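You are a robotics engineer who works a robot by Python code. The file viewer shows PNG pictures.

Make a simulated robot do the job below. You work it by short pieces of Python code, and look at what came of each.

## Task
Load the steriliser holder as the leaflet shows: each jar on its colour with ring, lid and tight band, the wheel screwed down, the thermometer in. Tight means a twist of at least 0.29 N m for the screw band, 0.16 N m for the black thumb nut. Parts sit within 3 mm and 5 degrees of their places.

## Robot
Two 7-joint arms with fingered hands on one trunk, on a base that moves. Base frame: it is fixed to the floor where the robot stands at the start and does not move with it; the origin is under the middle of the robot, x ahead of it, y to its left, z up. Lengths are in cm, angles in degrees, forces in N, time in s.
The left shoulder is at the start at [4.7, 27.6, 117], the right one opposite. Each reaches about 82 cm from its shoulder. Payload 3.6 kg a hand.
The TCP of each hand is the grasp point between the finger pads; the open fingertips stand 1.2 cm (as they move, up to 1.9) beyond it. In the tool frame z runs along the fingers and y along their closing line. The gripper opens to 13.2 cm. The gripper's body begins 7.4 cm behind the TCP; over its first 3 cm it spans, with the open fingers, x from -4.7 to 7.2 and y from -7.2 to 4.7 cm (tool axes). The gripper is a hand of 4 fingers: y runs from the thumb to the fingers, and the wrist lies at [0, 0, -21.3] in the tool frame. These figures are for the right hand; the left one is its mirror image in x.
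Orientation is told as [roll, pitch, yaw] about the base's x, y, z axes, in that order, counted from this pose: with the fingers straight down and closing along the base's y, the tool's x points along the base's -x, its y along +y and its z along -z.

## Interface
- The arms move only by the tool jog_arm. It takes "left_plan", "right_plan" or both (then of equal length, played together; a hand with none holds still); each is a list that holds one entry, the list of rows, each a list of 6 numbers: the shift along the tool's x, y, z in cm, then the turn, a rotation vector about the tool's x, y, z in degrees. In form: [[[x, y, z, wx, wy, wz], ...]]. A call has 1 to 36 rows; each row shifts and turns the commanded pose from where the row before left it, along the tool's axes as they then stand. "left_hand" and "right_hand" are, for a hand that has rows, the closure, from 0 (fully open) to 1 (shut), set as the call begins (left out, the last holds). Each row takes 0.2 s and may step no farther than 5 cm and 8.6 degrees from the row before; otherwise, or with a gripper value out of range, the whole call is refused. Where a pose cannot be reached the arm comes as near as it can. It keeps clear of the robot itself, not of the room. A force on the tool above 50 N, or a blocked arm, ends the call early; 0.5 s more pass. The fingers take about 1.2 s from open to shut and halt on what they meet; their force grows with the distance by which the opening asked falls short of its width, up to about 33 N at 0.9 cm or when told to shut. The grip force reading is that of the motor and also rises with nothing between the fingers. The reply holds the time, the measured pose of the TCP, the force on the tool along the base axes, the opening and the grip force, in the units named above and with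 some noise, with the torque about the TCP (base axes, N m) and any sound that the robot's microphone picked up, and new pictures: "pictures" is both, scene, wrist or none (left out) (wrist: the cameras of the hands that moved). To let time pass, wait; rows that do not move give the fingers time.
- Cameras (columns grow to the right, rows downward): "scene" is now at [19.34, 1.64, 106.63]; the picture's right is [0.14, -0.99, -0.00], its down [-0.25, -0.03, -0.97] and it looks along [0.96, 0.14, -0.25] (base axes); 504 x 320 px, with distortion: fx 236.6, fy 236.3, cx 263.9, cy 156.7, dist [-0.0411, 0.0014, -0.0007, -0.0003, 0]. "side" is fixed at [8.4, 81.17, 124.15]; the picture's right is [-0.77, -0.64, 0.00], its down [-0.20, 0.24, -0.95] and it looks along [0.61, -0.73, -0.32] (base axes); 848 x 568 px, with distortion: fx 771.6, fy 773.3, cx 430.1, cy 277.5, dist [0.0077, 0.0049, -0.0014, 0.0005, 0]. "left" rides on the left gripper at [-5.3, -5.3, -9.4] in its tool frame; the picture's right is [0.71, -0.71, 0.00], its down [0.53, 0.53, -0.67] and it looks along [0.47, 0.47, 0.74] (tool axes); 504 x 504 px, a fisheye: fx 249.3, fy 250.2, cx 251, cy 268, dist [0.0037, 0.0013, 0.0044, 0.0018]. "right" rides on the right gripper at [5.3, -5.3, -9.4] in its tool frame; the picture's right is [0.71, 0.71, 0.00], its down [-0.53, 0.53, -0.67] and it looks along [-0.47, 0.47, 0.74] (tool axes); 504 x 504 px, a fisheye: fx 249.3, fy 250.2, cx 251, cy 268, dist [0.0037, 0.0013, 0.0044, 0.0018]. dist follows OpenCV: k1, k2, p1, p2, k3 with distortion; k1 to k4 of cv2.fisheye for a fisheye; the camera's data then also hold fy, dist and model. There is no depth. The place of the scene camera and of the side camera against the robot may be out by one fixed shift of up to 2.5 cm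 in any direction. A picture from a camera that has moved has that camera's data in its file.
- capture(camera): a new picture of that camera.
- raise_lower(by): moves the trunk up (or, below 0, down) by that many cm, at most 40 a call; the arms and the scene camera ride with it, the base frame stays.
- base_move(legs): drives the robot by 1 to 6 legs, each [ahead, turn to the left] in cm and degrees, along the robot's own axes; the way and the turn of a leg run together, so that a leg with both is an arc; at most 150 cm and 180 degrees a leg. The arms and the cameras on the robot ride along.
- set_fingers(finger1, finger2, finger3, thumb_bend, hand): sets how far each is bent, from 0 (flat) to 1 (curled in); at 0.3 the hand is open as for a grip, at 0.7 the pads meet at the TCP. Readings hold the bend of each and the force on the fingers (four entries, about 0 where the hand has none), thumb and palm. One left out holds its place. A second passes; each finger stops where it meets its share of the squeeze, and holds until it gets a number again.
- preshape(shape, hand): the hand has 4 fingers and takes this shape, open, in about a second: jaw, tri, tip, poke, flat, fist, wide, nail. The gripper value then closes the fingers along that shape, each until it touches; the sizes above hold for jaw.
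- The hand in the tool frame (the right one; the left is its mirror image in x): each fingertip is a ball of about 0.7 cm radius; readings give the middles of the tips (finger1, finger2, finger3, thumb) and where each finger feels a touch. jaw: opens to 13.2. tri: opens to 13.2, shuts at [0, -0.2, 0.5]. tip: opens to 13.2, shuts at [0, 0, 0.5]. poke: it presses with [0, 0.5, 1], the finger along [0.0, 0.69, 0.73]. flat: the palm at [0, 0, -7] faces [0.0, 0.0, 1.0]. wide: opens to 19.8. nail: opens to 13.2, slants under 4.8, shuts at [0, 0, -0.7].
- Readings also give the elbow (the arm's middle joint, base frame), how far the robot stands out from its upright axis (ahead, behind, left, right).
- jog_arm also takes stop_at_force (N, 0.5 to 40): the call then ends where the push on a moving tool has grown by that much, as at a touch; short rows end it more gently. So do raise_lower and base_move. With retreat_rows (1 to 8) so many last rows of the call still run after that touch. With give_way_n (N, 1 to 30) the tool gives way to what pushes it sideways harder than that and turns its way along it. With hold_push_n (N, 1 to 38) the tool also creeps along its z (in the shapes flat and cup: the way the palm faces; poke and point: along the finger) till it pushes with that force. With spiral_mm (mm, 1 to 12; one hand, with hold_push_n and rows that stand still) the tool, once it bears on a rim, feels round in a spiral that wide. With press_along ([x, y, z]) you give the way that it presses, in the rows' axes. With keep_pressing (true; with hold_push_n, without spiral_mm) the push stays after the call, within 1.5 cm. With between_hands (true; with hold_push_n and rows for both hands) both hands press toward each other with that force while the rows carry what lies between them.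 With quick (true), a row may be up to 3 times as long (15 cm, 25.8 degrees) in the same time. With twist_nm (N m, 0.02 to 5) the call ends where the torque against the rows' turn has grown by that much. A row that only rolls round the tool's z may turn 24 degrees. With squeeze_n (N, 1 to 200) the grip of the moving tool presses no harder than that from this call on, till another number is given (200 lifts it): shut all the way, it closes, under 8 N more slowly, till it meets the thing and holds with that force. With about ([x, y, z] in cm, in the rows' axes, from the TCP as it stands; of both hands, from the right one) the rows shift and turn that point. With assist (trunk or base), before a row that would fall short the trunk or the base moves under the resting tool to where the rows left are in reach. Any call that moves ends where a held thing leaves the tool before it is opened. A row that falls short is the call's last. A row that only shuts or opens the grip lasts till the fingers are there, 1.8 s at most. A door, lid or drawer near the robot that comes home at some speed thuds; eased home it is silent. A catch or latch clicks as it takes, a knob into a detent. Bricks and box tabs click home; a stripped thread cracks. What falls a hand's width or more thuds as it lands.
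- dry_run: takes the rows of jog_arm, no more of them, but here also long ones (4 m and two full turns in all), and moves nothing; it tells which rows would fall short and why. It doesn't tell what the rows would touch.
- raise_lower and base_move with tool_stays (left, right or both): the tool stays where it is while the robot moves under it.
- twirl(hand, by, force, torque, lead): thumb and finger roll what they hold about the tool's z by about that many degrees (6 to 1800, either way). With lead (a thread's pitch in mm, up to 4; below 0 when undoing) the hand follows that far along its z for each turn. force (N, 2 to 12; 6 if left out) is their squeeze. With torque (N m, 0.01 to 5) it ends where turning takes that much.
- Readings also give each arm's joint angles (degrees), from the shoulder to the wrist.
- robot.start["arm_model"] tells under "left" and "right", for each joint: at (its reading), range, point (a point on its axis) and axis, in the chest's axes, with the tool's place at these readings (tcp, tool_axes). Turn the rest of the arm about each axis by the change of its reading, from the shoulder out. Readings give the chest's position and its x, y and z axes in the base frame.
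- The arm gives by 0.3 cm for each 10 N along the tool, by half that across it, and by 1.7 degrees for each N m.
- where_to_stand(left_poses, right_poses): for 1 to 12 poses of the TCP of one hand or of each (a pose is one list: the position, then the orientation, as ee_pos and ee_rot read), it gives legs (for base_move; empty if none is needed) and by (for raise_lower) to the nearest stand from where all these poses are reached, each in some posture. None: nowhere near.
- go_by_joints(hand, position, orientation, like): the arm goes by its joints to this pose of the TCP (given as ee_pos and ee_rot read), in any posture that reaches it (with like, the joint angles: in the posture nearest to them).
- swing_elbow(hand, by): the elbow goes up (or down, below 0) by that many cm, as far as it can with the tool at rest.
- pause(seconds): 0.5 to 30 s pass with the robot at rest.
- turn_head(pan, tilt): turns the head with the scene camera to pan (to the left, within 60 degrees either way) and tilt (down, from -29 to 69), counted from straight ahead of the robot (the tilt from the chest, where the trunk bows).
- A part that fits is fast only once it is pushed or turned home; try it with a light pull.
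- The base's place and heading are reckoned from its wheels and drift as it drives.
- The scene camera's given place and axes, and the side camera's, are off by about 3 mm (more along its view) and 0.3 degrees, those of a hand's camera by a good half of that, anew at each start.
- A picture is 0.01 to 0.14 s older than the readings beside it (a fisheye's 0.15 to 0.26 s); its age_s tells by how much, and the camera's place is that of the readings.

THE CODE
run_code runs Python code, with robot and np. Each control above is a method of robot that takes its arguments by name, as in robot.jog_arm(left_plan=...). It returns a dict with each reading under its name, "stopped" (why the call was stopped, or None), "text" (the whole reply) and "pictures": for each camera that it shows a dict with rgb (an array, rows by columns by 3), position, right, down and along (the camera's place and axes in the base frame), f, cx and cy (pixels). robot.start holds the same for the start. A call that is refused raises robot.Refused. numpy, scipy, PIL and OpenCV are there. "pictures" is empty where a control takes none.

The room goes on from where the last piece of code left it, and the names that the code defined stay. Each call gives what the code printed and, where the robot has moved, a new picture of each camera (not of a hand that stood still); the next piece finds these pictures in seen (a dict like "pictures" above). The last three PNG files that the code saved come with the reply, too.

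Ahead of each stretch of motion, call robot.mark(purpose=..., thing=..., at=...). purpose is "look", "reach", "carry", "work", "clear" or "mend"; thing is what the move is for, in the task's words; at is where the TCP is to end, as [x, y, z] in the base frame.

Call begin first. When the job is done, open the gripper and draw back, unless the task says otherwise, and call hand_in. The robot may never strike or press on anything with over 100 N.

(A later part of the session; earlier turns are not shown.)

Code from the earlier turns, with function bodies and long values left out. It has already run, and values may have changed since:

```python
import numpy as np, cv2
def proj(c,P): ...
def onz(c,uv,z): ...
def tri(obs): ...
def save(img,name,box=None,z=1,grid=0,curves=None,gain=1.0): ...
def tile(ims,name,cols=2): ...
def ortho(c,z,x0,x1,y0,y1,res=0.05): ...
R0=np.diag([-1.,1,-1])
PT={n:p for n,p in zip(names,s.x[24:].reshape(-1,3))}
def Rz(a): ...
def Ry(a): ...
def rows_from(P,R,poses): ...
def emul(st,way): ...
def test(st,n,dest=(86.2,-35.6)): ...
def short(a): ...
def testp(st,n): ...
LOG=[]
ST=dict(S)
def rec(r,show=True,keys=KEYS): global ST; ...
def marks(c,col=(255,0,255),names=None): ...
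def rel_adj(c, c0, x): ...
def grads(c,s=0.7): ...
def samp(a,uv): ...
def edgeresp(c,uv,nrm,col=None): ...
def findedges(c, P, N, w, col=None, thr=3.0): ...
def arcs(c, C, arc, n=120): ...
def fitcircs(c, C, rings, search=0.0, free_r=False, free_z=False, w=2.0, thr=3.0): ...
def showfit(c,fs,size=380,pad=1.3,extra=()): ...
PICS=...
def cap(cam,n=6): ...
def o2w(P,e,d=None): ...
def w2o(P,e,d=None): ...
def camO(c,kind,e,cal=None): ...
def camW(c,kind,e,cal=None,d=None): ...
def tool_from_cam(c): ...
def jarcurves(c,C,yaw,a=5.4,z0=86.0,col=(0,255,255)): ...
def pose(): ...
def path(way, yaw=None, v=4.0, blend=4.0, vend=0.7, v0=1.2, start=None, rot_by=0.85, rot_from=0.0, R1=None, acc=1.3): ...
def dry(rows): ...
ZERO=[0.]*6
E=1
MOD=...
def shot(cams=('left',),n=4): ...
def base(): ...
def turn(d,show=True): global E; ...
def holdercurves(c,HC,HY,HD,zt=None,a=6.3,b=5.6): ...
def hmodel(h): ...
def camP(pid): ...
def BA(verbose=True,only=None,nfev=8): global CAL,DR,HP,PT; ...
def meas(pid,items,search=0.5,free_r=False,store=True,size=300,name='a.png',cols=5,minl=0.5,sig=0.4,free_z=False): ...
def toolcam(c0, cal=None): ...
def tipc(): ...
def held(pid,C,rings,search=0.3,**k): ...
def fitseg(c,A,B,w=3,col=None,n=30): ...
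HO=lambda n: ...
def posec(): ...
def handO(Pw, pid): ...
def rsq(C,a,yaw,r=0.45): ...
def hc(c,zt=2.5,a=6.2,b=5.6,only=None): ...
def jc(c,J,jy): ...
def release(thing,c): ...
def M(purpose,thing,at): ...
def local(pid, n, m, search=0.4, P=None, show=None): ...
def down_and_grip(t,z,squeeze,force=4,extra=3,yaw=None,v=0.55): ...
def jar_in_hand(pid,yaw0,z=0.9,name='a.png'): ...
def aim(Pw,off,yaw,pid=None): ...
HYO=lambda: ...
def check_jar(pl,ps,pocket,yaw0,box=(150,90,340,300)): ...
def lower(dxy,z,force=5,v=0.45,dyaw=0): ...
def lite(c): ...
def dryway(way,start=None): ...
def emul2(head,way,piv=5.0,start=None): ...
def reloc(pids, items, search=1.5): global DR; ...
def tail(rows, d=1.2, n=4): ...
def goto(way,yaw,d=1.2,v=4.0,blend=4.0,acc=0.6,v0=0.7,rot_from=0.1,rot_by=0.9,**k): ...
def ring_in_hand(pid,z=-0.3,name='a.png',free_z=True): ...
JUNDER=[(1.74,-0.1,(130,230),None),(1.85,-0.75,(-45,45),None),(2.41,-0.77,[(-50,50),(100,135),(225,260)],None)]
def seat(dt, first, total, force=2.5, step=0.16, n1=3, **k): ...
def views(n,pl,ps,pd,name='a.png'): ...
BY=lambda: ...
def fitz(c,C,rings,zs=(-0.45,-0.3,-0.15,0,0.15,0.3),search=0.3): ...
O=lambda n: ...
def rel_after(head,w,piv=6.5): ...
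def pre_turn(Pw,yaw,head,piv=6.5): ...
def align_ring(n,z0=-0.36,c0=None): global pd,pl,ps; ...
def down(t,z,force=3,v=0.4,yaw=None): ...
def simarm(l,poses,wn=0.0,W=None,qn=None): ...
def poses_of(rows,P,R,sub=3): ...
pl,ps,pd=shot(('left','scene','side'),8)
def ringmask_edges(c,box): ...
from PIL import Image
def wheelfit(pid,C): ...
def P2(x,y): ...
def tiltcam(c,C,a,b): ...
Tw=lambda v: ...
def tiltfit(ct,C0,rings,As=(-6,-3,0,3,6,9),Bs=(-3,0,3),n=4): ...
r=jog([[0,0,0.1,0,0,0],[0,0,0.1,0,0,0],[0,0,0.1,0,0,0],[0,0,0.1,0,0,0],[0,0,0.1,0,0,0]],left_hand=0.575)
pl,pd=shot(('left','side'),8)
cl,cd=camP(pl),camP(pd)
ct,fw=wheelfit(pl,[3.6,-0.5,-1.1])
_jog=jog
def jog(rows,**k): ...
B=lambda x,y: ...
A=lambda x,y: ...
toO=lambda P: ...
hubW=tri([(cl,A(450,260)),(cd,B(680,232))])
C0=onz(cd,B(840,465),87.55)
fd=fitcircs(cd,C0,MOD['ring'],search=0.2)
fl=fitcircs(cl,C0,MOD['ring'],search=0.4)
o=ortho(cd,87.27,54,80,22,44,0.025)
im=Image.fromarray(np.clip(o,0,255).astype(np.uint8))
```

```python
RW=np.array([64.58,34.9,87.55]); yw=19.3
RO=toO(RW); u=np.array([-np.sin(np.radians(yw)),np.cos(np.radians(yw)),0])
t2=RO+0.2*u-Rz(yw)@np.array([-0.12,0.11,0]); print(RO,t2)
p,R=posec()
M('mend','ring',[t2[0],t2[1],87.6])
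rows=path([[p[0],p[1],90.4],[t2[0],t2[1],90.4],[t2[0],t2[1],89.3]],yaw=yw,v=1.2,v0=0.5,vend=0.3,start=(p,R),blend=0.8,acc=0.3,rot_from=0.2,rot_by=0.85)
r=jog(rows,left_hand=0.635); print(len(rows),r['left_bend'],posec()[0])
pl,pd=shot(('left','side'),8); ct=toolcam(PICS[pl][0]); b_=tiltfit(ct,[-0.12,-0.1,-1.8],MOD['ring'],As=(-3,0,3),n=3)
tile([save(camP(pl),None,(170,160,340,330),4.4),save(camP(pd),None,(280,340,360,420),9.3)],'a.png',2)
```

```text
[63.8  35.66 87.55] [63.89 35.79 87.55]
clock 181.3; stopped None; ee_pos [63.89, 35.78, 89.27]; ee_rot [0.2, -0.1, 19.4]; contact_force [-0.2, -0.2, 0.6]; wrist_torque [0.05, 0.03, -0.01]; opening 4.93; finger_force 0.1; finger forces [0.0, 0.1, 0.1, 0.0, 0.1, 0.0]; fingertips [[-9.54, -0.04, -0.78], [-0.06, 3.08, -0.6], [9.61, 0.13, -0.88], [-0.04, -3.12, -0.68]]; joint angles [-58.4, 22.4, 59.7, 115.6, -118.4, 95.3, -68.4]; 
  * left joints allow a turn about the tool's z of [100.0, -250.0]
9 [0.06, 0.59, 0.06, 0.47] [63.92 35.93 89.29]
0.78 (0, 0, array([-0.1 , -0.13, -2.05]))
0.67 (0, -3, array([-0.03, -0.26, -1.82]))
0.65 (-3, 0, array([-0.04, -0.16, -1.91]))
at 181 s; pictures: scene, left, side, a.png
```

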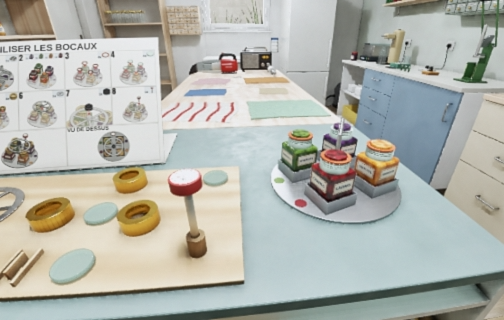

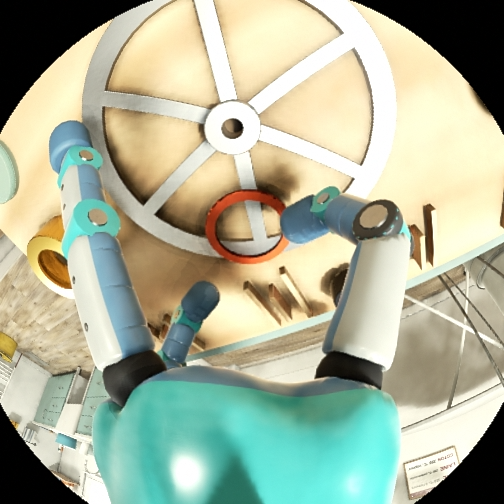

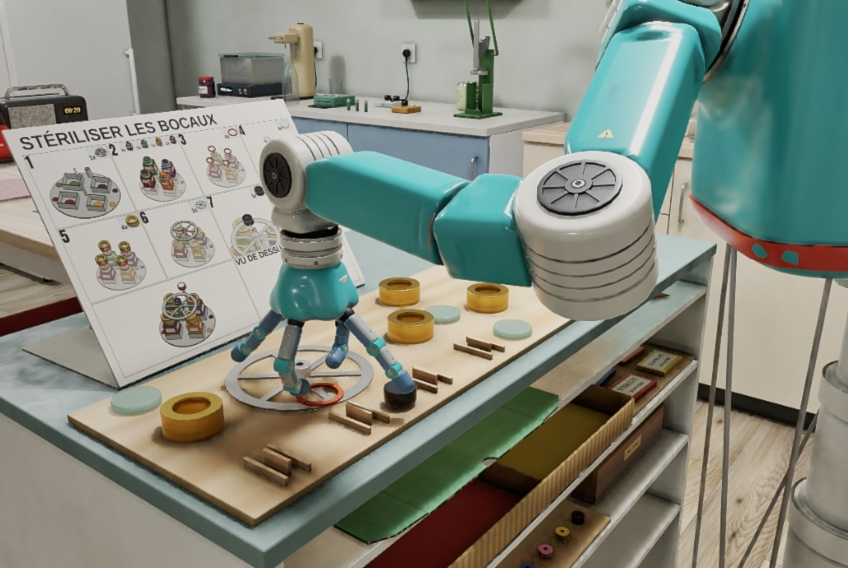

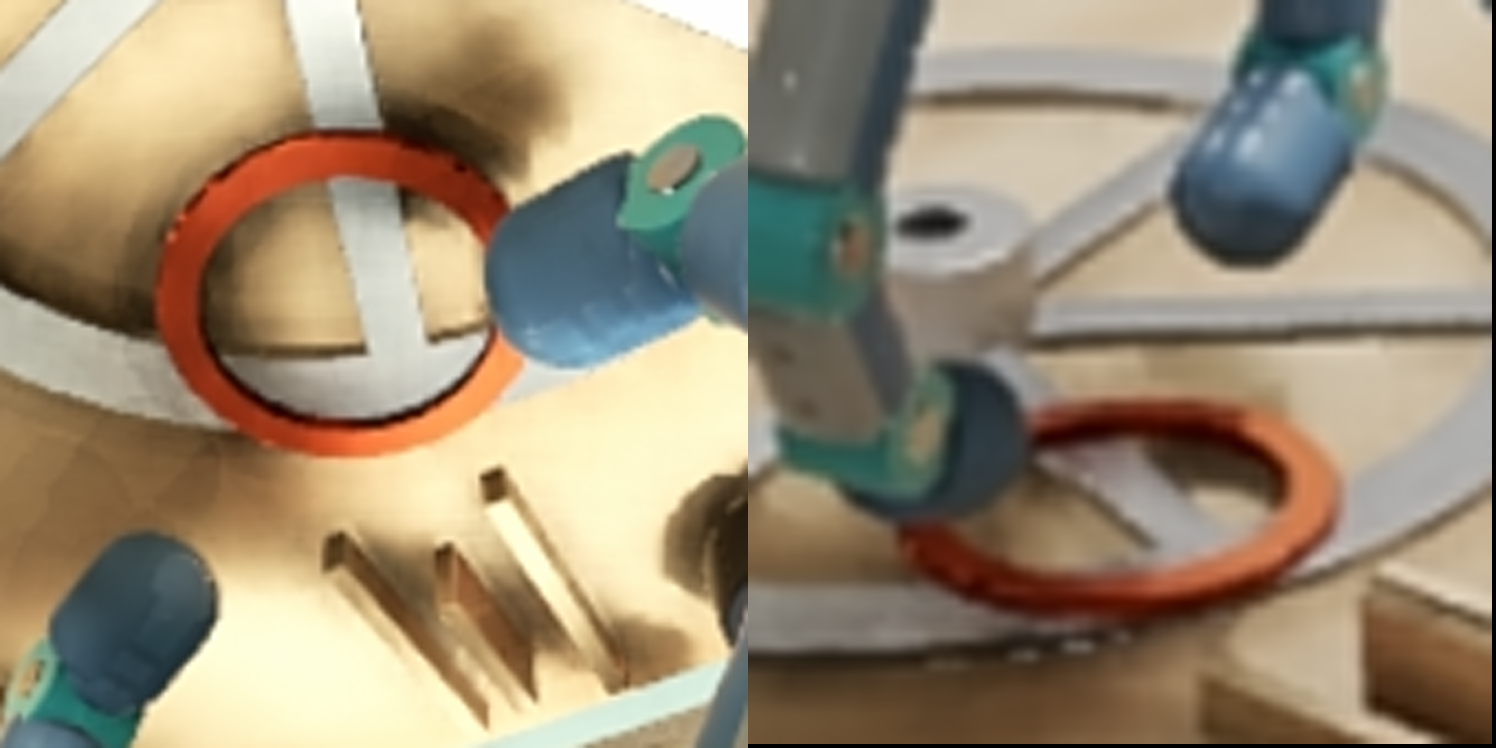

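```python
r=jog([[0,0,0.3,0,0,0],[0,0,0.4,0,0,0],[0,0,0.35,0,0,0]],left_hand=0.57); print(posec()[0])
r=jog([[0,0,0.2,0,0,0],[0,0,0.15,0,0,0]]+[[0,0,0.1,0,0,0]]*6,stop_at_force=1.2); print(posec()[0],r.get('left_touch'))
pl,pd=shot(('left','side'),8); ct=toolcam(PICS[pl][0]); b_=tiltfit(ct,[-0.12,-0.15,-0.2],MOD['ring'],As=(-3,0,3),n=3)
tile([save(camP(pl),None,(170,160,340,330),4.4),save(camP(pd),None,(280,340,360,420),9.3)],'a.png',2)
```

```text
clock 182.3; stopped None; ee_pos [63.95, 35.86, 88.17]; ee_rot [0.1, -0.1, 19.4]; contact_force [-0.5, -0.1, -0.4]; wrist_torque [-0.02, 0.01, 0.02]; opening 5.49; finger_force 0.1; finger forces [0.1, 0.0, 0.1, 0.0, 0.0, 0.1]; fingertips [[-9.54, -0.04, -0.78], [0.01, 3.53, -0.18], [9.61, 0.13, -0.88], [0.03, -3.4, -0.37]]; joint angles [-57.8, 22.1, 58.4, 114.8, -119.5, 94.2, -68.7]; 
  * left joints allow a turn about the tool's z of [100.0, -250.0]
[63.99 35.66 88.25]
clock 184.6; stopped stopped in row 8 (left hand): the force on the tool changed by as much as was asked; the commanded pose now lies on the row's line, as far along as the tool got; ee_pos [63.99, 35.73, 87.42]; ee_rot [0.1, -0.1, 19.4]; contact_force [-0.1, 0.1, 2.1]; wrist_torque [-0.03, -0.01, -0.01]; opening 5.59; finger_force 0.1; finger forces [0.1, 0.2, 0.0, 0.0, 1.8, 0.0]; fingertips [[-9.54, -0.04, -0.78], [0.01, 3.53, -0.18], [9.61, 0.13, -0.88], [0.03, -3.48, -0.28]]; joint angles [-57.3, 21.8, 57.5, 113.9, -120.4, 93.2, -69.2]; 
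  * left_touch [None, None, None, [-0.05, -3.37, 0.51]]
  * left joints allow a turn about the tool's z of [100.0, -260.0]
  * stopped in row 8 (left hand) the force on the tool changed by as much as was asked; the commanded pose now lies on the row's line, as far along as the tool got
[64.02 35.83 87.38] [None, None, None, [-0.05, -3.37, 0.51]]
0.85 (0, 0, array([-0.17, -0.04,  0.1 ]))
0.59 (0, 3, array([-0.27,  0.08, -0.12]))
0.53 (3, 0, array([-0.29,  0.03, -0.09]))
at 185 s; pictures: scene, left, side, a.png
```

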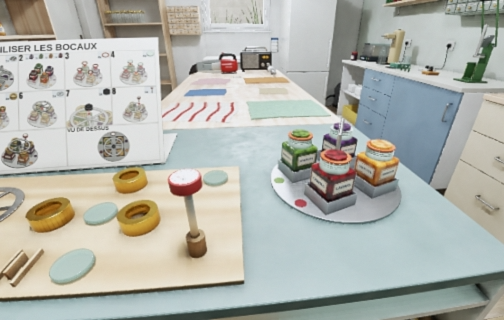

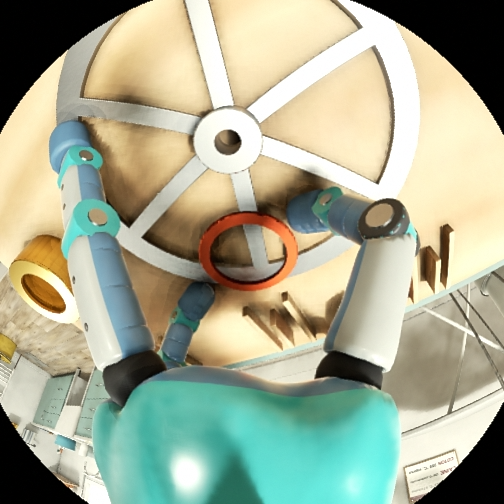

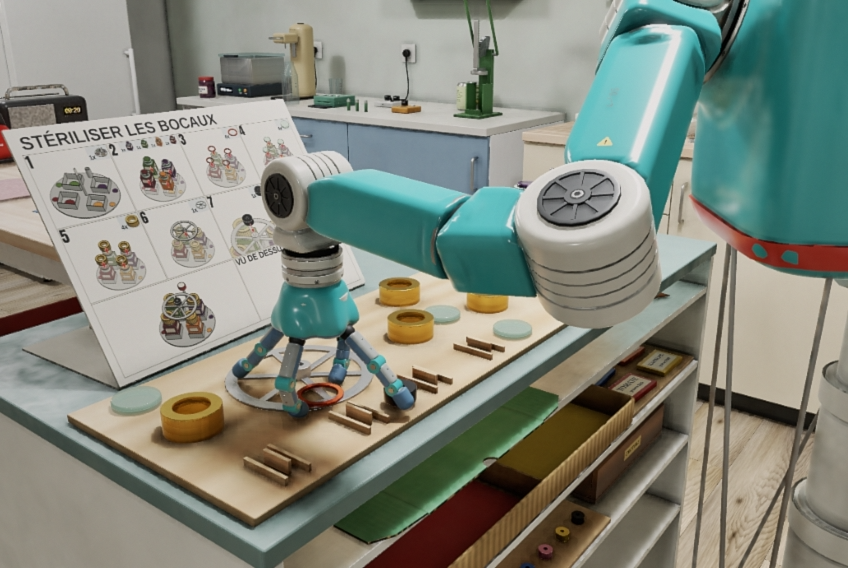

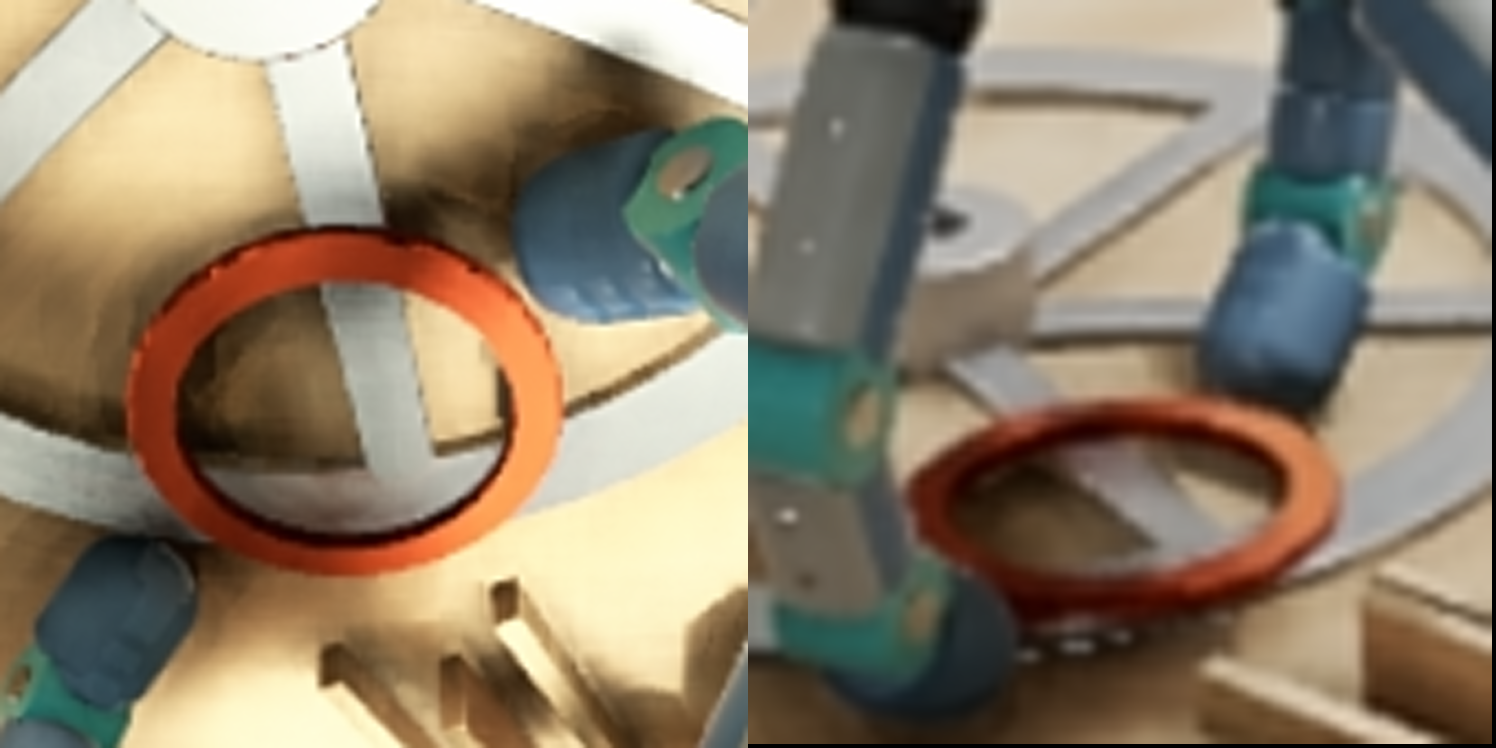

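```python
rows=[[0,0.1,-0.07,0,0,0],[0,0.25,0,0,0,0],[0,0.3,0,0,0,0],[0,0.3,0,0,0,0],[0,0.2,0,0,0,0]]
r=jog(rows,stop_at_force=3); print(posec()[0],r.get('left_touch'))
pl,pd=shot(('left','side'),8); ct=toolcam(PICS[pl][0]); b_=tiltfit(ct,[-0.12,-0.4,0.1],MOD['ring'],As=(-3,0,3,6),n=3)
tile([save(camP(pl),None,(170,160,340,330),4.4),save(camP(pd),None,(280,340,360,420),9.3)],'a.png',2)
```

```text
clock 185.9; stopped None; ee_pos [63.54, 36.92, 87.33]; ee_rot [-0.1, -0.1, 19.4]; contact_force [-0.9, 0.1, 0.9]; wrist_torque [0.0, 0.02, 0.01]; opening 5.69; finger_force 0.0; finger forces [0.0, 0.0, 0.1, 0.0, 0.0, 0.0]; fingertips [[-9.54, -0.04, -0.78], [0.06, 3.53, -0.26], [9.61, 0.13, -0.88], [0.03, -3.48, -0.28]]; joint angles [-56.9, 20.8, 59.5, 112.3, -120.4, 93.9, -72.1]; 
  * left joints allow a turn about the tool's z of [100.0, -260.0]
[63.46 37.01 87.36] None
0.77 (0, 0, array([-0.02, -0.47,  0.09]))
0.63 (0, 3, array([-0.06, -0.38, -0.05]))
0.62 (0, -3, array([ 0.07, -0.62,  0.31]))
at 186 s; pictures: scene, left, side, a.png
```

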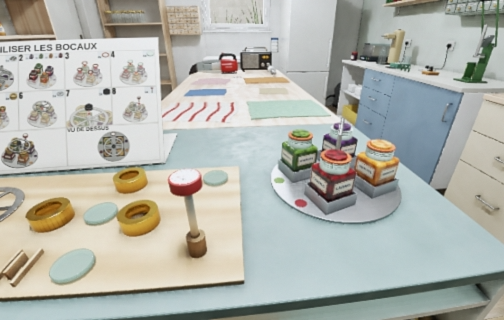

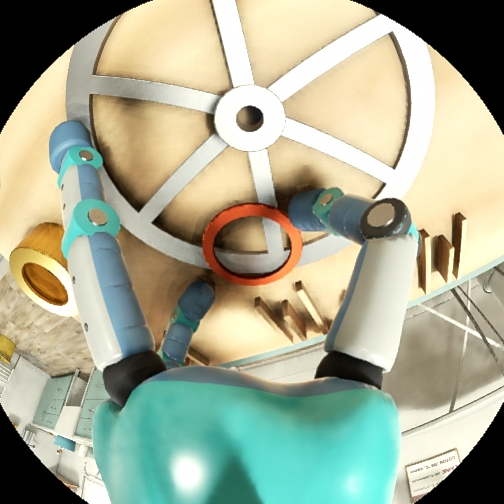

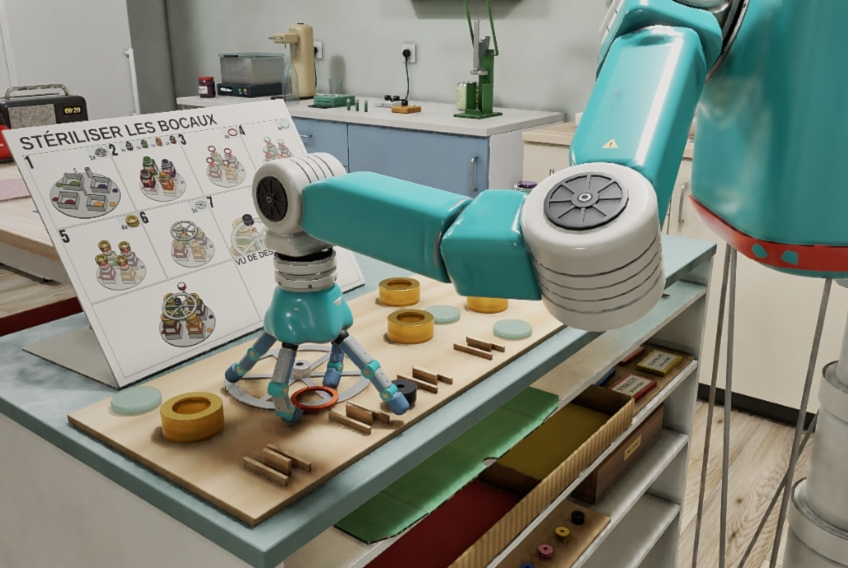

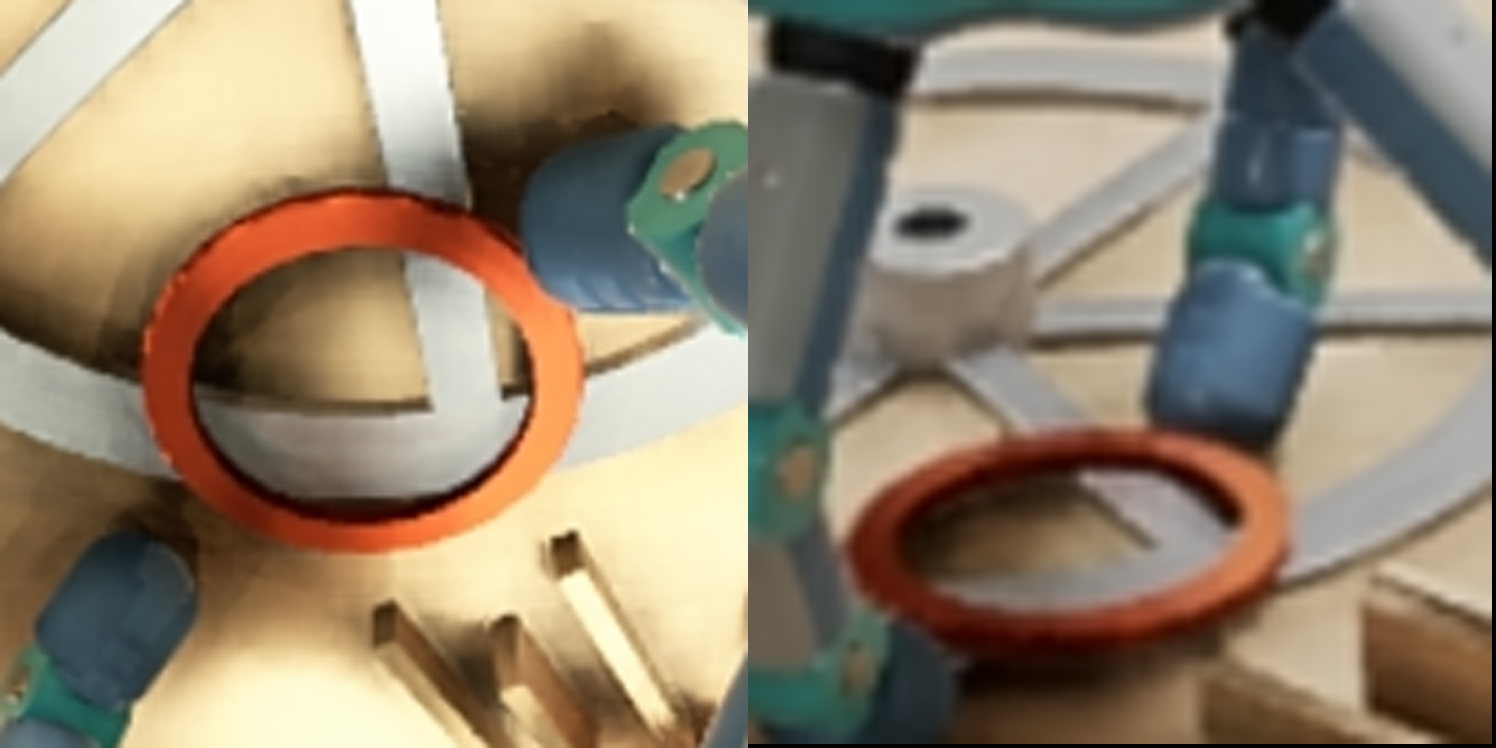

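```python
r=jog([[-0.05,-0.3,0,0,-0.6,0],[-0.05,-0.26,0,0,-0.6,0]],show=False); print(r['left_contact_force'],r['left_finger forces'])
r=jog([ZERO]*5,left_hand=0.63,hold_push_n=3); print(posec()[0],r.get('left_touch'))
pl,pd=shot(('left','side'),8); ct=toolcam(PICS[pl][0]); b_=tiltfit(ct,[-0.12,0.1,0.45],MOD['ring'],As=(-3,0,3),n=3)
tile([save(camP(pl),None,(170,160,340,330),4.4),save(camP(pd),None,(280,340,360,420),9.3)],'a.png',2)
```

```text
[-0.2, 0.3, 0.9] [0.1, 0.5, 0.1, 0.0, 0.4, 0.1]
clock 188.7; stopped None; ee_pos [64.03, 36.43, 86.92]; ee_rot [0.1, -1.4, 19.3]; contact_force [-0.2, 0.8, 3.0]; wrist_torque [0.02, 0.04, 0.0]; opening 4.95; finger_force 0.0; finger forces [0.1, 1.3, 0.0, 0.0, 2.0, 0.0]; fingertips [[-9.33, -0.02, -0.64], [0.03, 3.11, -0.51], [9.6, -0.11, -1.08], [-0.04, -3.08, -0.57]]; joint angles [-56.4, 20.2, 58.5, 113.3, -122.0, 92.7, -71.3]; 
  * left_mean force [-0.32, -0.14, 1.96]
  * left_touch [None, [0.43, 2.87, -0.03], None, [0.41, -2.69, 0.08]]
  * right_mean force [0.01, -0.14, -0.07]
  * left joints allow a turn about the tool's z of [100.0, -260.0]
[63.98 36.49 86.93] [None, [0.43, 2.87, -0.03], None, [0.41, -2.69, 0.08]]
0.71 (0, 0, array([-0.18,  0.06,  0.61]))
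0.63 (0, 3, array([-0.24,  0.17,  0.44]))
0.58 (-3, 3, array([-0.21,  0.24,  0.48]))
at 189 s; pictures: scene, left, side, a.png
```

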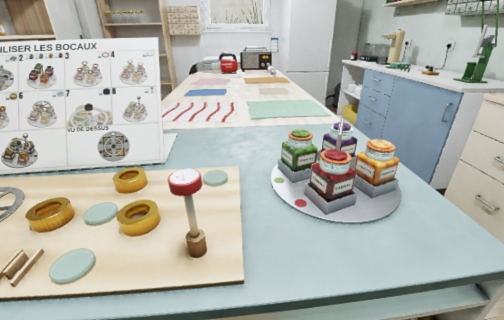

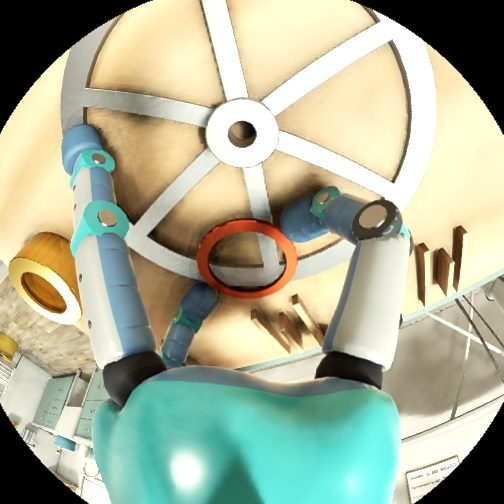

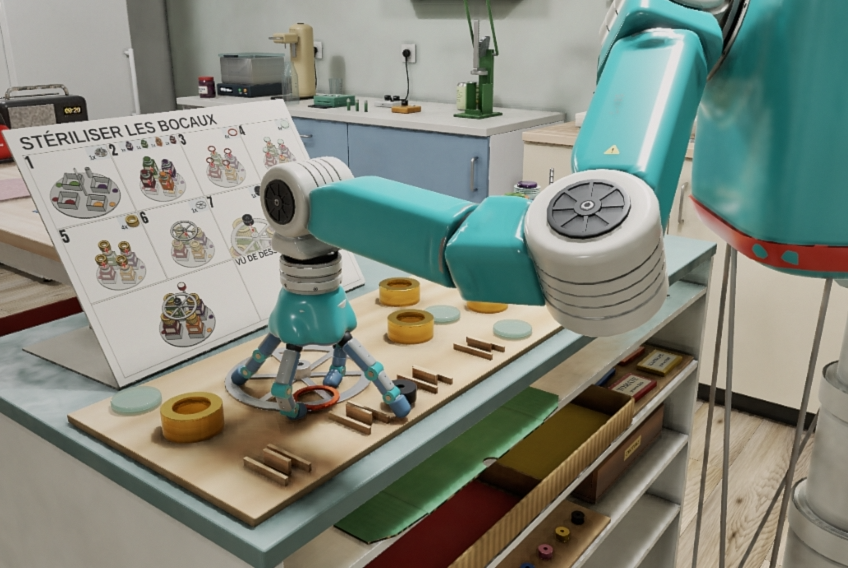

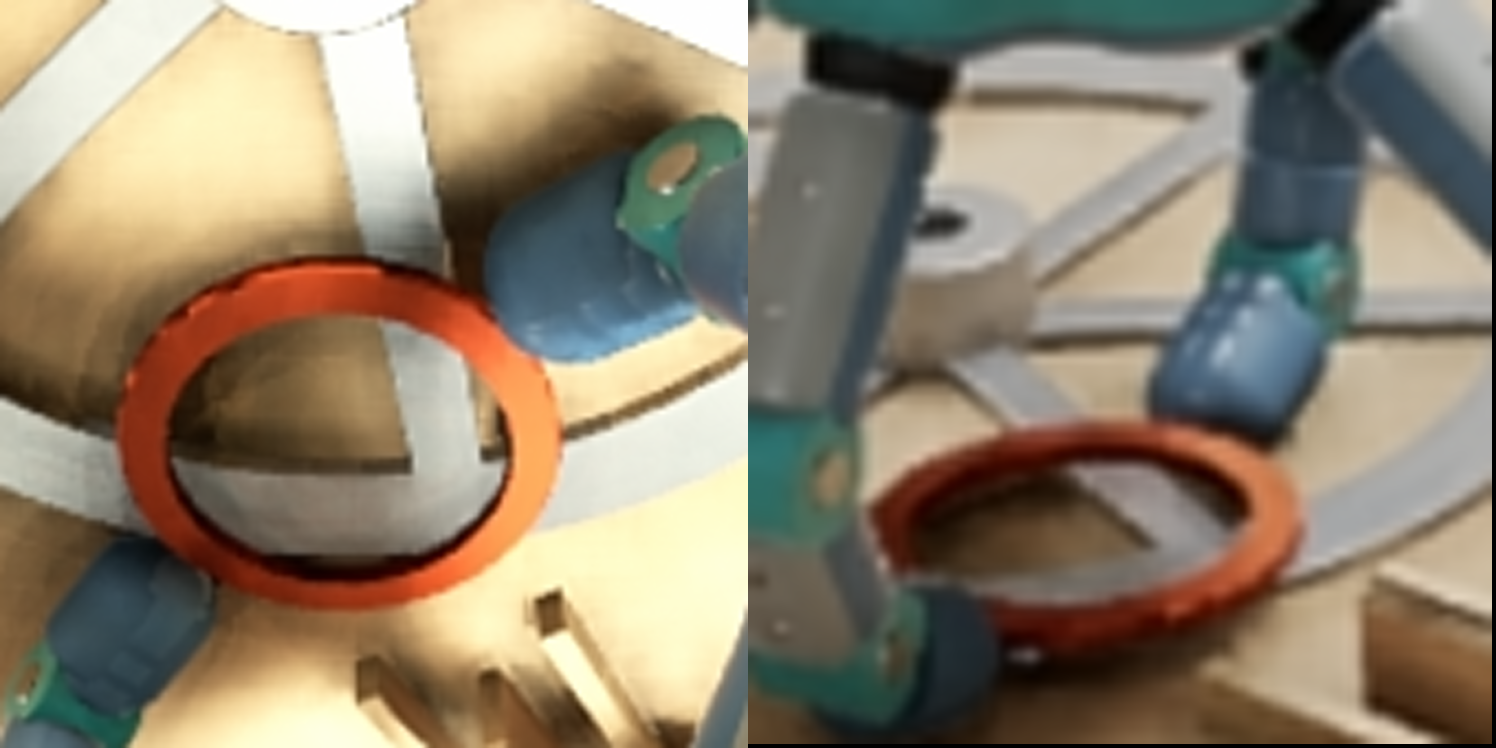

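```python
r=jog([ZERO]*3,left_hand=0.75,squeeze_n=4,hold_push_n=3); print(posec()[0],r.get('left_touch'))
pa=shot(('left',),8); ct=toolcam(PICS[pa][0]); b_=tiltfit(ct,[-0.15,0.1,0.6],MOD['ring'],As=(-3,0,3),n=2)
r=jog([[0,0,-0.2,0,0,0],[0,0,-0.25,0,0,0],[0,0,-0.2,0,0,0]]); print(posec()[0],r.get('left_touch'))
pl,pd=shot(('left','side'),8); ct=toolcam(PICS[pl][0]); b_=tiltfit(ct,[-0.15,0.1,0.5],MOD['ring'],As=(-3,0,3),n=2)
tile([save(camP(pa),None,(170,180,330,320),4),save(camP(pl),None,(170,180,330,320),4),save(camP(pd),None,(280,350,360,420),8)],'a.png',3)
```

```text
clock 189.8; stopped None; ee_pos [64.01, 36.42, 86.89]; ee_rot [0.0, -1.3, 19.4]; contact_force [-0.5, 0.1, 2.1]; wrist_torque [-0.02, 0.02, -0.04]; opening 4.62; finger_force 4.1; finger forces [0.7, 2.3, 1.3, 0.0, 2.4, 0.0]; fingertips [[-9.12, 0.01, -0.57], [0.05, 2.83, -0.67], [9.34, -0.02, -0.77], [-0.02, -3.03, -0.58]]; joint angles [-56.3, 20.2, 58.5, 113.2, -121.9, 92.8, -71.3]; 
  * left_mean force [0.06, 0.24, 2.62]
  * left_touch [[-9.34, 0.34, -0.07], [0.05, 2.27, -0.44], [9.27, -0.02, -0.19], [0.05, -2.47, -0.64]]
  * right_mean force [0.11, -0.05, 0.0]
  * left joints allow a turn about the tool's z of [100.0, -260.0]
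[63.81 36.33 86.97] [[-9.34, 0.34, -0.07], [0.05, 2.27, -0.44], [9.27, -0.02, -0.19], [0.05, -2.47, -0.64]]
0.75 (0, 0, array([-0.18, -0.01,  0.67]))
0.67 (0, 3, array([-0.25,  0.12,  0.48]))
clock 190.8; stopped None; ee_pos [63.95, 36.24, 87.51]; ee_rot [0.1, -1.3, 19.5]; contact_force [-0.1, 0.6, 0.2]; wrist_torque [-0.01, -0.01, -0.03]; opening 4.64; finger_force 4.7; finger forces [0.1, 2.2, 0.2, 0.1, 2.4, 0.1]; fingertips [[-8.38, 0.08, -0.04], [0.05, 2.83, -0.67], [8.51, 0.0, -0.14], [0.02, -3.01, -0.71]]; joint angles [-56.8, 20.6, 59.1, 114.0, -121.1, 93.5, -70.7]; 
  * left_touch [None, [0.01, 2.37, -0.56], None, [0.07, -2.49, -0.52]]
  * left joints allow a turn about the tool's z of [100.0, -260.0]
[63.89 36.4  87.6 ] [None, [0.01, 2.37, -0.56], None, [0.07, -2.49, -0.52]]
0.7 (0, 0, array([-0.19, -0.02,  0.61]))
0.64 (0, 3, array([-0.26,  0.11,  0.42]))
at 191 s; pictures: scene, left, side, a.png
```

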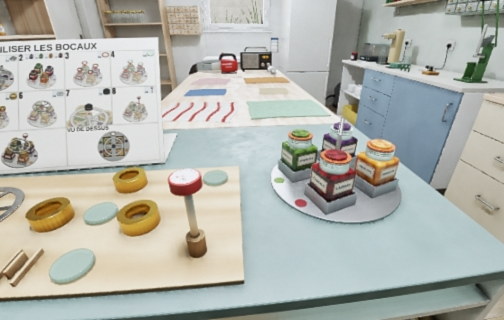

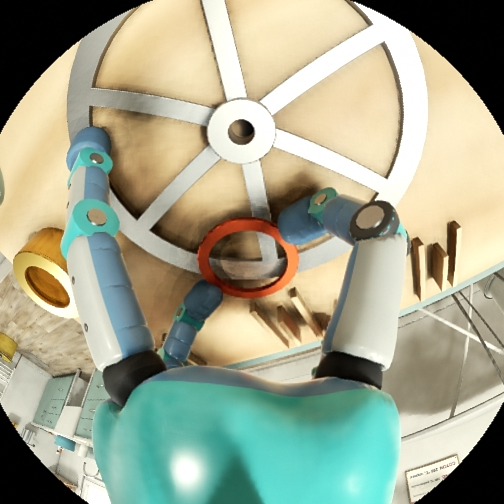

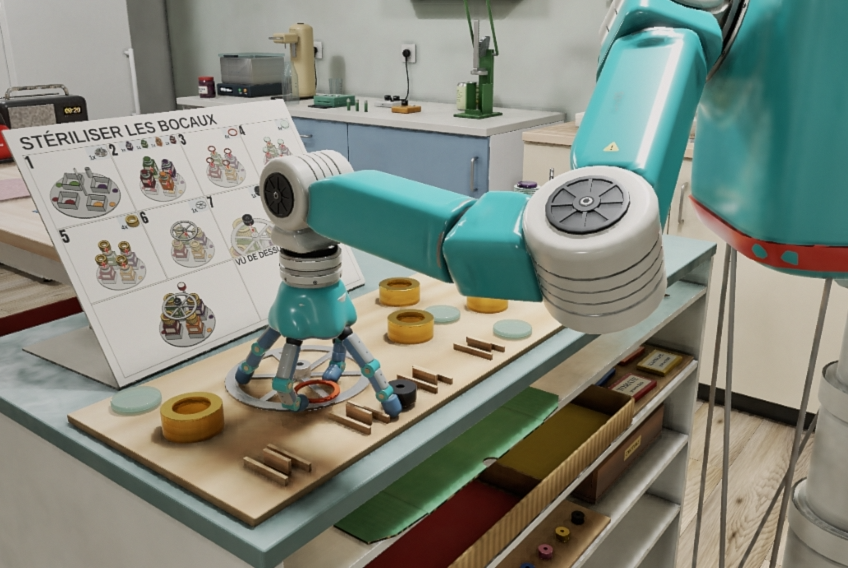

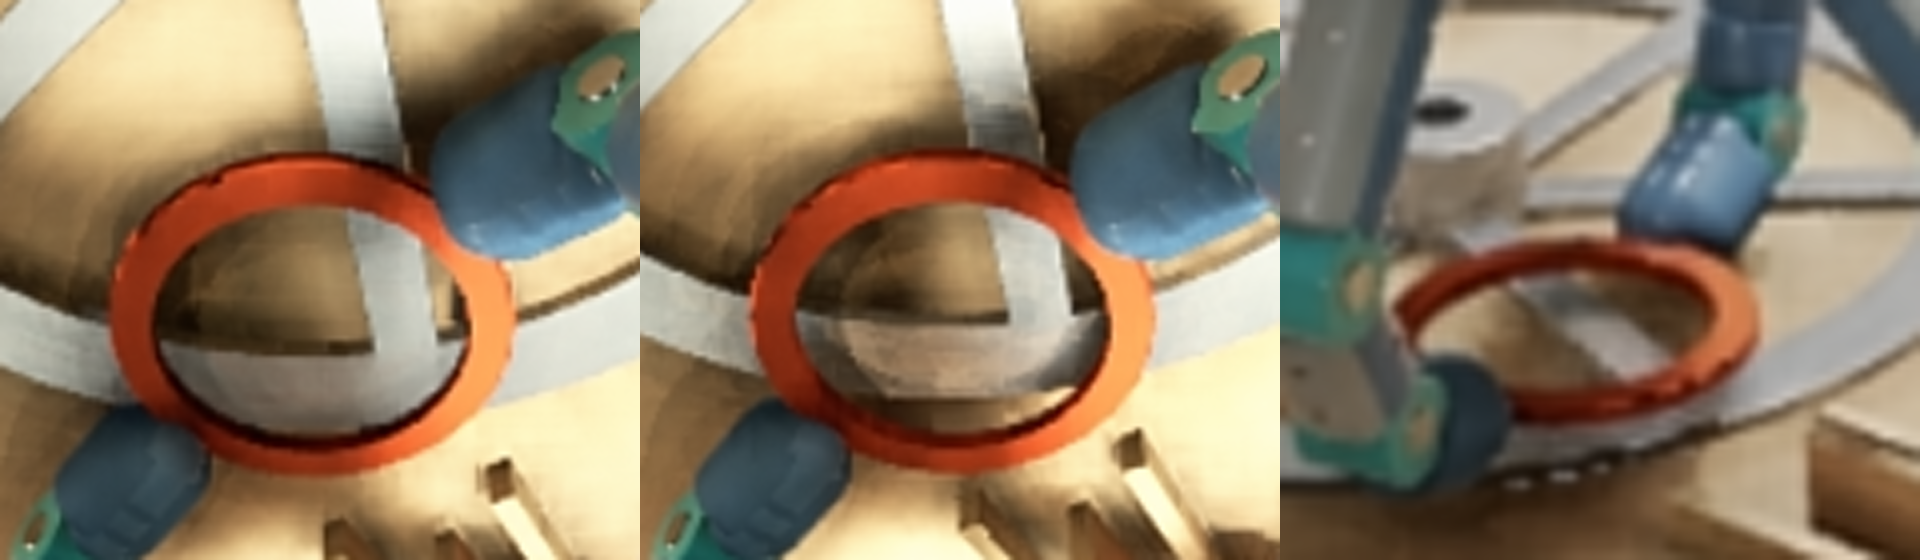

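```python
r=rec(robot.pause(seconds=2.0)); print(r.get('left_touch'))
pl=shot(('left',),8); ct=toolcam(PICS[pl][0]); b_=tiltfit(ct,[-0.15,0.0,0.6],MOD['ring'],As=(-3,0,3),n=2)
tile([save(camP(pa),None,(170,180,330,320),4),save(camP(pl),None,(170,180,330,320),4)],'a.png',2)
p,R=posec()
for yw in [-5.5,49.5]:
    t=aim(PT['Jp'],[-0.19,0.0],yw)+[0.15,-0.1,0]
    way=[[p[0],p[1],93],[76,16,101.5],[t[0]-1.5,t[1]+5,102.3],[t[0],t[1],101],[t[0],t[1],96.4+1.2]]
    rows=tail(path(way,yaw=yw,v=4.0,v0=0.7,vend=0.45,start=(p,R),blend=3.5,acc=0.5,rot_from=0.2,rot_by=0.85))
    print(yw,t,len(rows),dry(rows),dryway([[*w,yw] for w in way]+[[t[0],t[1],94.6,yw]]))
    print(min(e[2] for q,e in simarm(ST,poses_of(rows,p,R))))
```

```text
clock 192.8; stopped None; ee_pos [63.94, 36.24, 87.51]; ee_rot [0.1, -1.3, 19.5]; contact_force [0.4, 1.0, -0.1]; wrist_torque [-0.01, 0.05, -0.03]; opening 4.64; finger_force 3.9; finger forces [0.0, 2.3, 0.3, 0.1, 2.3, 0.1]; fingertips [[-8.34, 0.0, -0.01], [0.05, 2.83, -0.67], [8.34, 0.06, -0.19], [0.02, -3.01, -0.71]]; joint angles [-56.8, 20.6, 59.1, 114.0, -121.1, 93.5, -70.7]; 
  * left_mean force [-0.03, -0.13, 0.28]
  * left_touch [None, [0.11, 2.28, -0.46], None, [0.03, -2.54, -0.51]]
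  * right_mean force [-0.02, -0.02, -0.04]
[None, [0.11, 2.28, -0.46], None, [0.03, -2.54, -0.51]]
0.71 (0, 0, array([-0.19, -0.01,  0.61]))
0.63 (0, 3, array([-0.27,  0.11,  0.41]))
-5.5 [ 86.61 -33.8    0.  ] 31 None None
108.28151118319373
49.5 [ 86.55 -33.64   0.  ] 31 None None
108.28124476845613
at 193 s; pictures: scene, side, a.png
```

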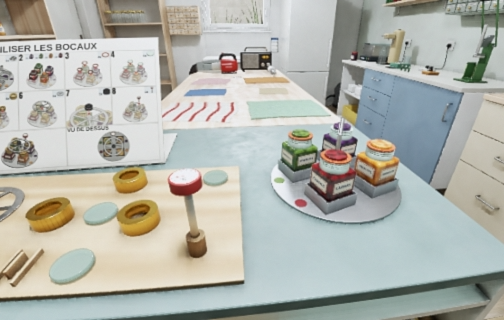

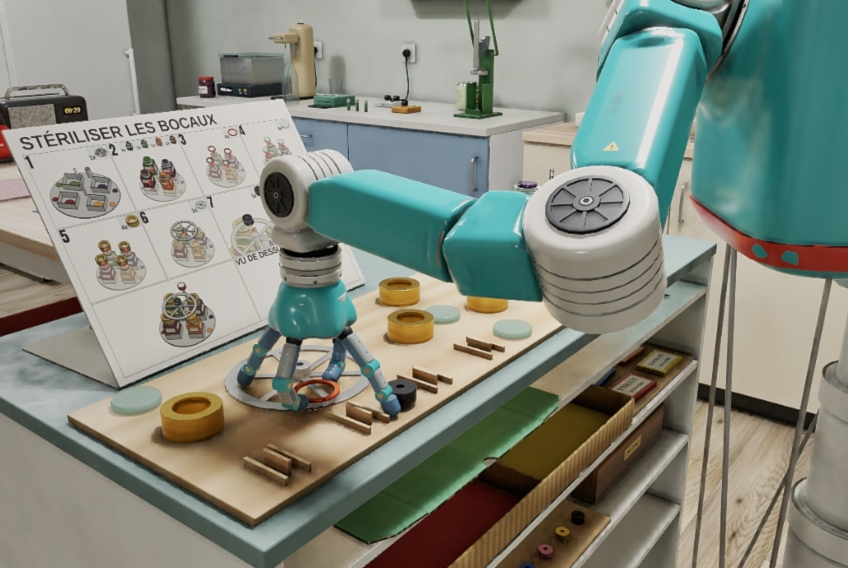

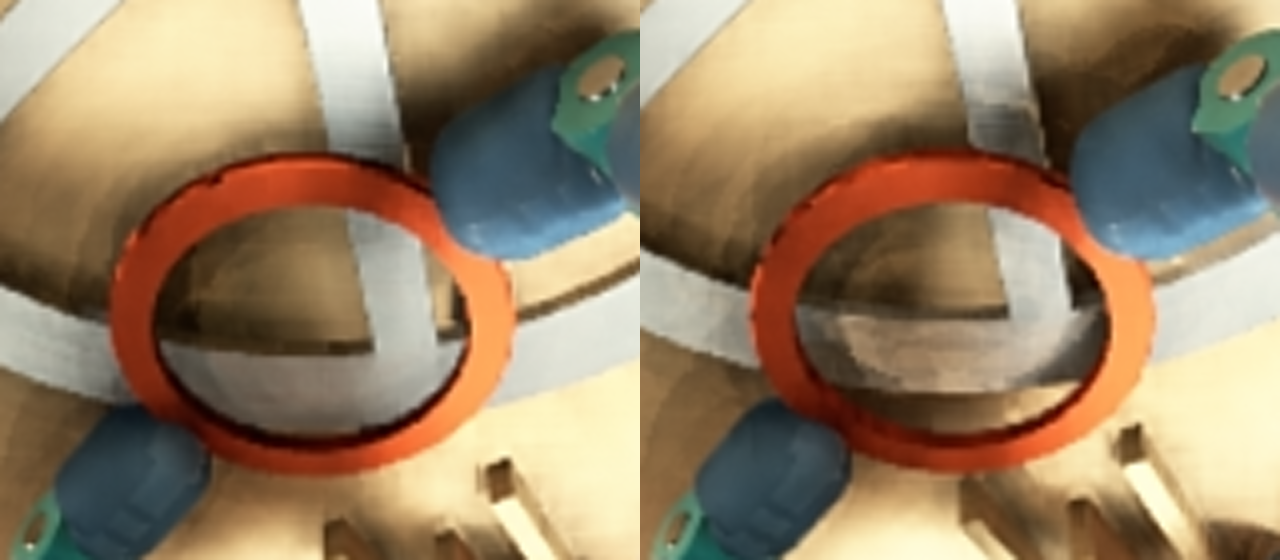

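```python
yw=-5.5; t=aim(PT['Jp'],[-0.19,0.0],yw)
way=[[p[0],p[1],93.5],[76,16,101.5],[t[0]-1.5,t[1]+5,102.8],[t[0],t[1],101.5],[t[0],t[1],96.5]]
M('carry','ring',[t[0],t[1],94.9])
r=goto(way,yw,v=4.0,blend=3.5,acc=0.5,rot_from=0.2,rot_by=0.85); print(r.get('left_touch'))
RINGP=[(2.44,-0.02,[(60,115),(155,300)],None),(2.45,-0.28,(-30,40),None),(1.94,-0.02,(-100,100),None),(1.93,-0.28,(110,250),None)]
def align2(n,c0,model):
    global pl,ps,pd,ct
    pl,ps,pd=shot(('left','scene','side'),8)
    ct=toolcam(PICS[pl][0]); f=fitcircs(ct,c0,model,search=0.25,free_z=True); print('held',f['C'],'inl %.2f rms %.2f'%(f['inl'],f['rms']))
    p,R=tool_from_cam(PICS[pl][0]); Jt=R0@R.T@(handO(PT[n],pl)-p); print('jar by model',Jt)
    g=fitz(ct,Jt,JUNDER); print('jar',g['C'],'inl %.2f rms %.2f'%(g['inl'],g['rms']),'-> move',g['C']-f['C'])
    u=proj(camP(pd),PT[n]); v=proj(camP(ps),PT[n])
    tile([showfit(ct,[f,g],520,1.15),save(camP(pd),None,(u[0]-25,u[1]-28,u[0]+25,u[1]+22),10.2),save(camP(ps),None,(v[0]-32,v[1]-36,v[0]+32,v[1]+28),8)],'a.png',3)
    return f,g
f,g=align2('Jp',[-0.19,0,0.61],MOD['ring'])
```

```text
clock 196.5; stopped stopped in row 16 (left hand): the held thing left the tool; the commanded pose is now the measured one; ee_pos [79.22, -0.4, 102.28]; ee_rot [0.0, -0.6, 6.2]; contact_force [0.5, -0.3, 0.1]; wrist_torque [0.01, 0.0, 0.0]; opening 3.39; finger_force 4.2; finger forces [0.0, 0.1, 0.1, 0.0, 0.1, 0.0]; fingertips [[-9.37, 0.02, -0.63], [0.08, 2.05, -0.89], [9.23, 0.0, -0.58], [0.0, -2.39, -0.76]]; joint angles [-16.4, 94.3, 13.4, 119.2, -87.8, 85.2, -8.1]; 
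  * left joints allow a turn about the tool's z of [160.0, -180.0]
  * heard thud
  * stopped in row 16 (left hand) the held thing left the tool; the commanded pose is now the measured one
Traceback (most recent call last):
  File "code113", line 4, in <module>
    r=goto(way,yw,v=4.0,blend=3.5,acc=0.5,rot_from=0.2,rot_by=0.85); print(r.get('left_touch'))
  File "code61", line 10, in goto
    r=jog(rows,**k); p,R=posec(); print('rows',len(rows),'cam tcp',p,R2rpy(R)); return r
  File "code106", line 5, in jog
    raise RuntimeError('STOPPED: '+r['stopped'])
RuntimeError: STOPPED: stopped in row 16 (left hand): the held thing left the tool; the commanded pose is now the measured one
at 196 s; pictures: scene, left, side
```

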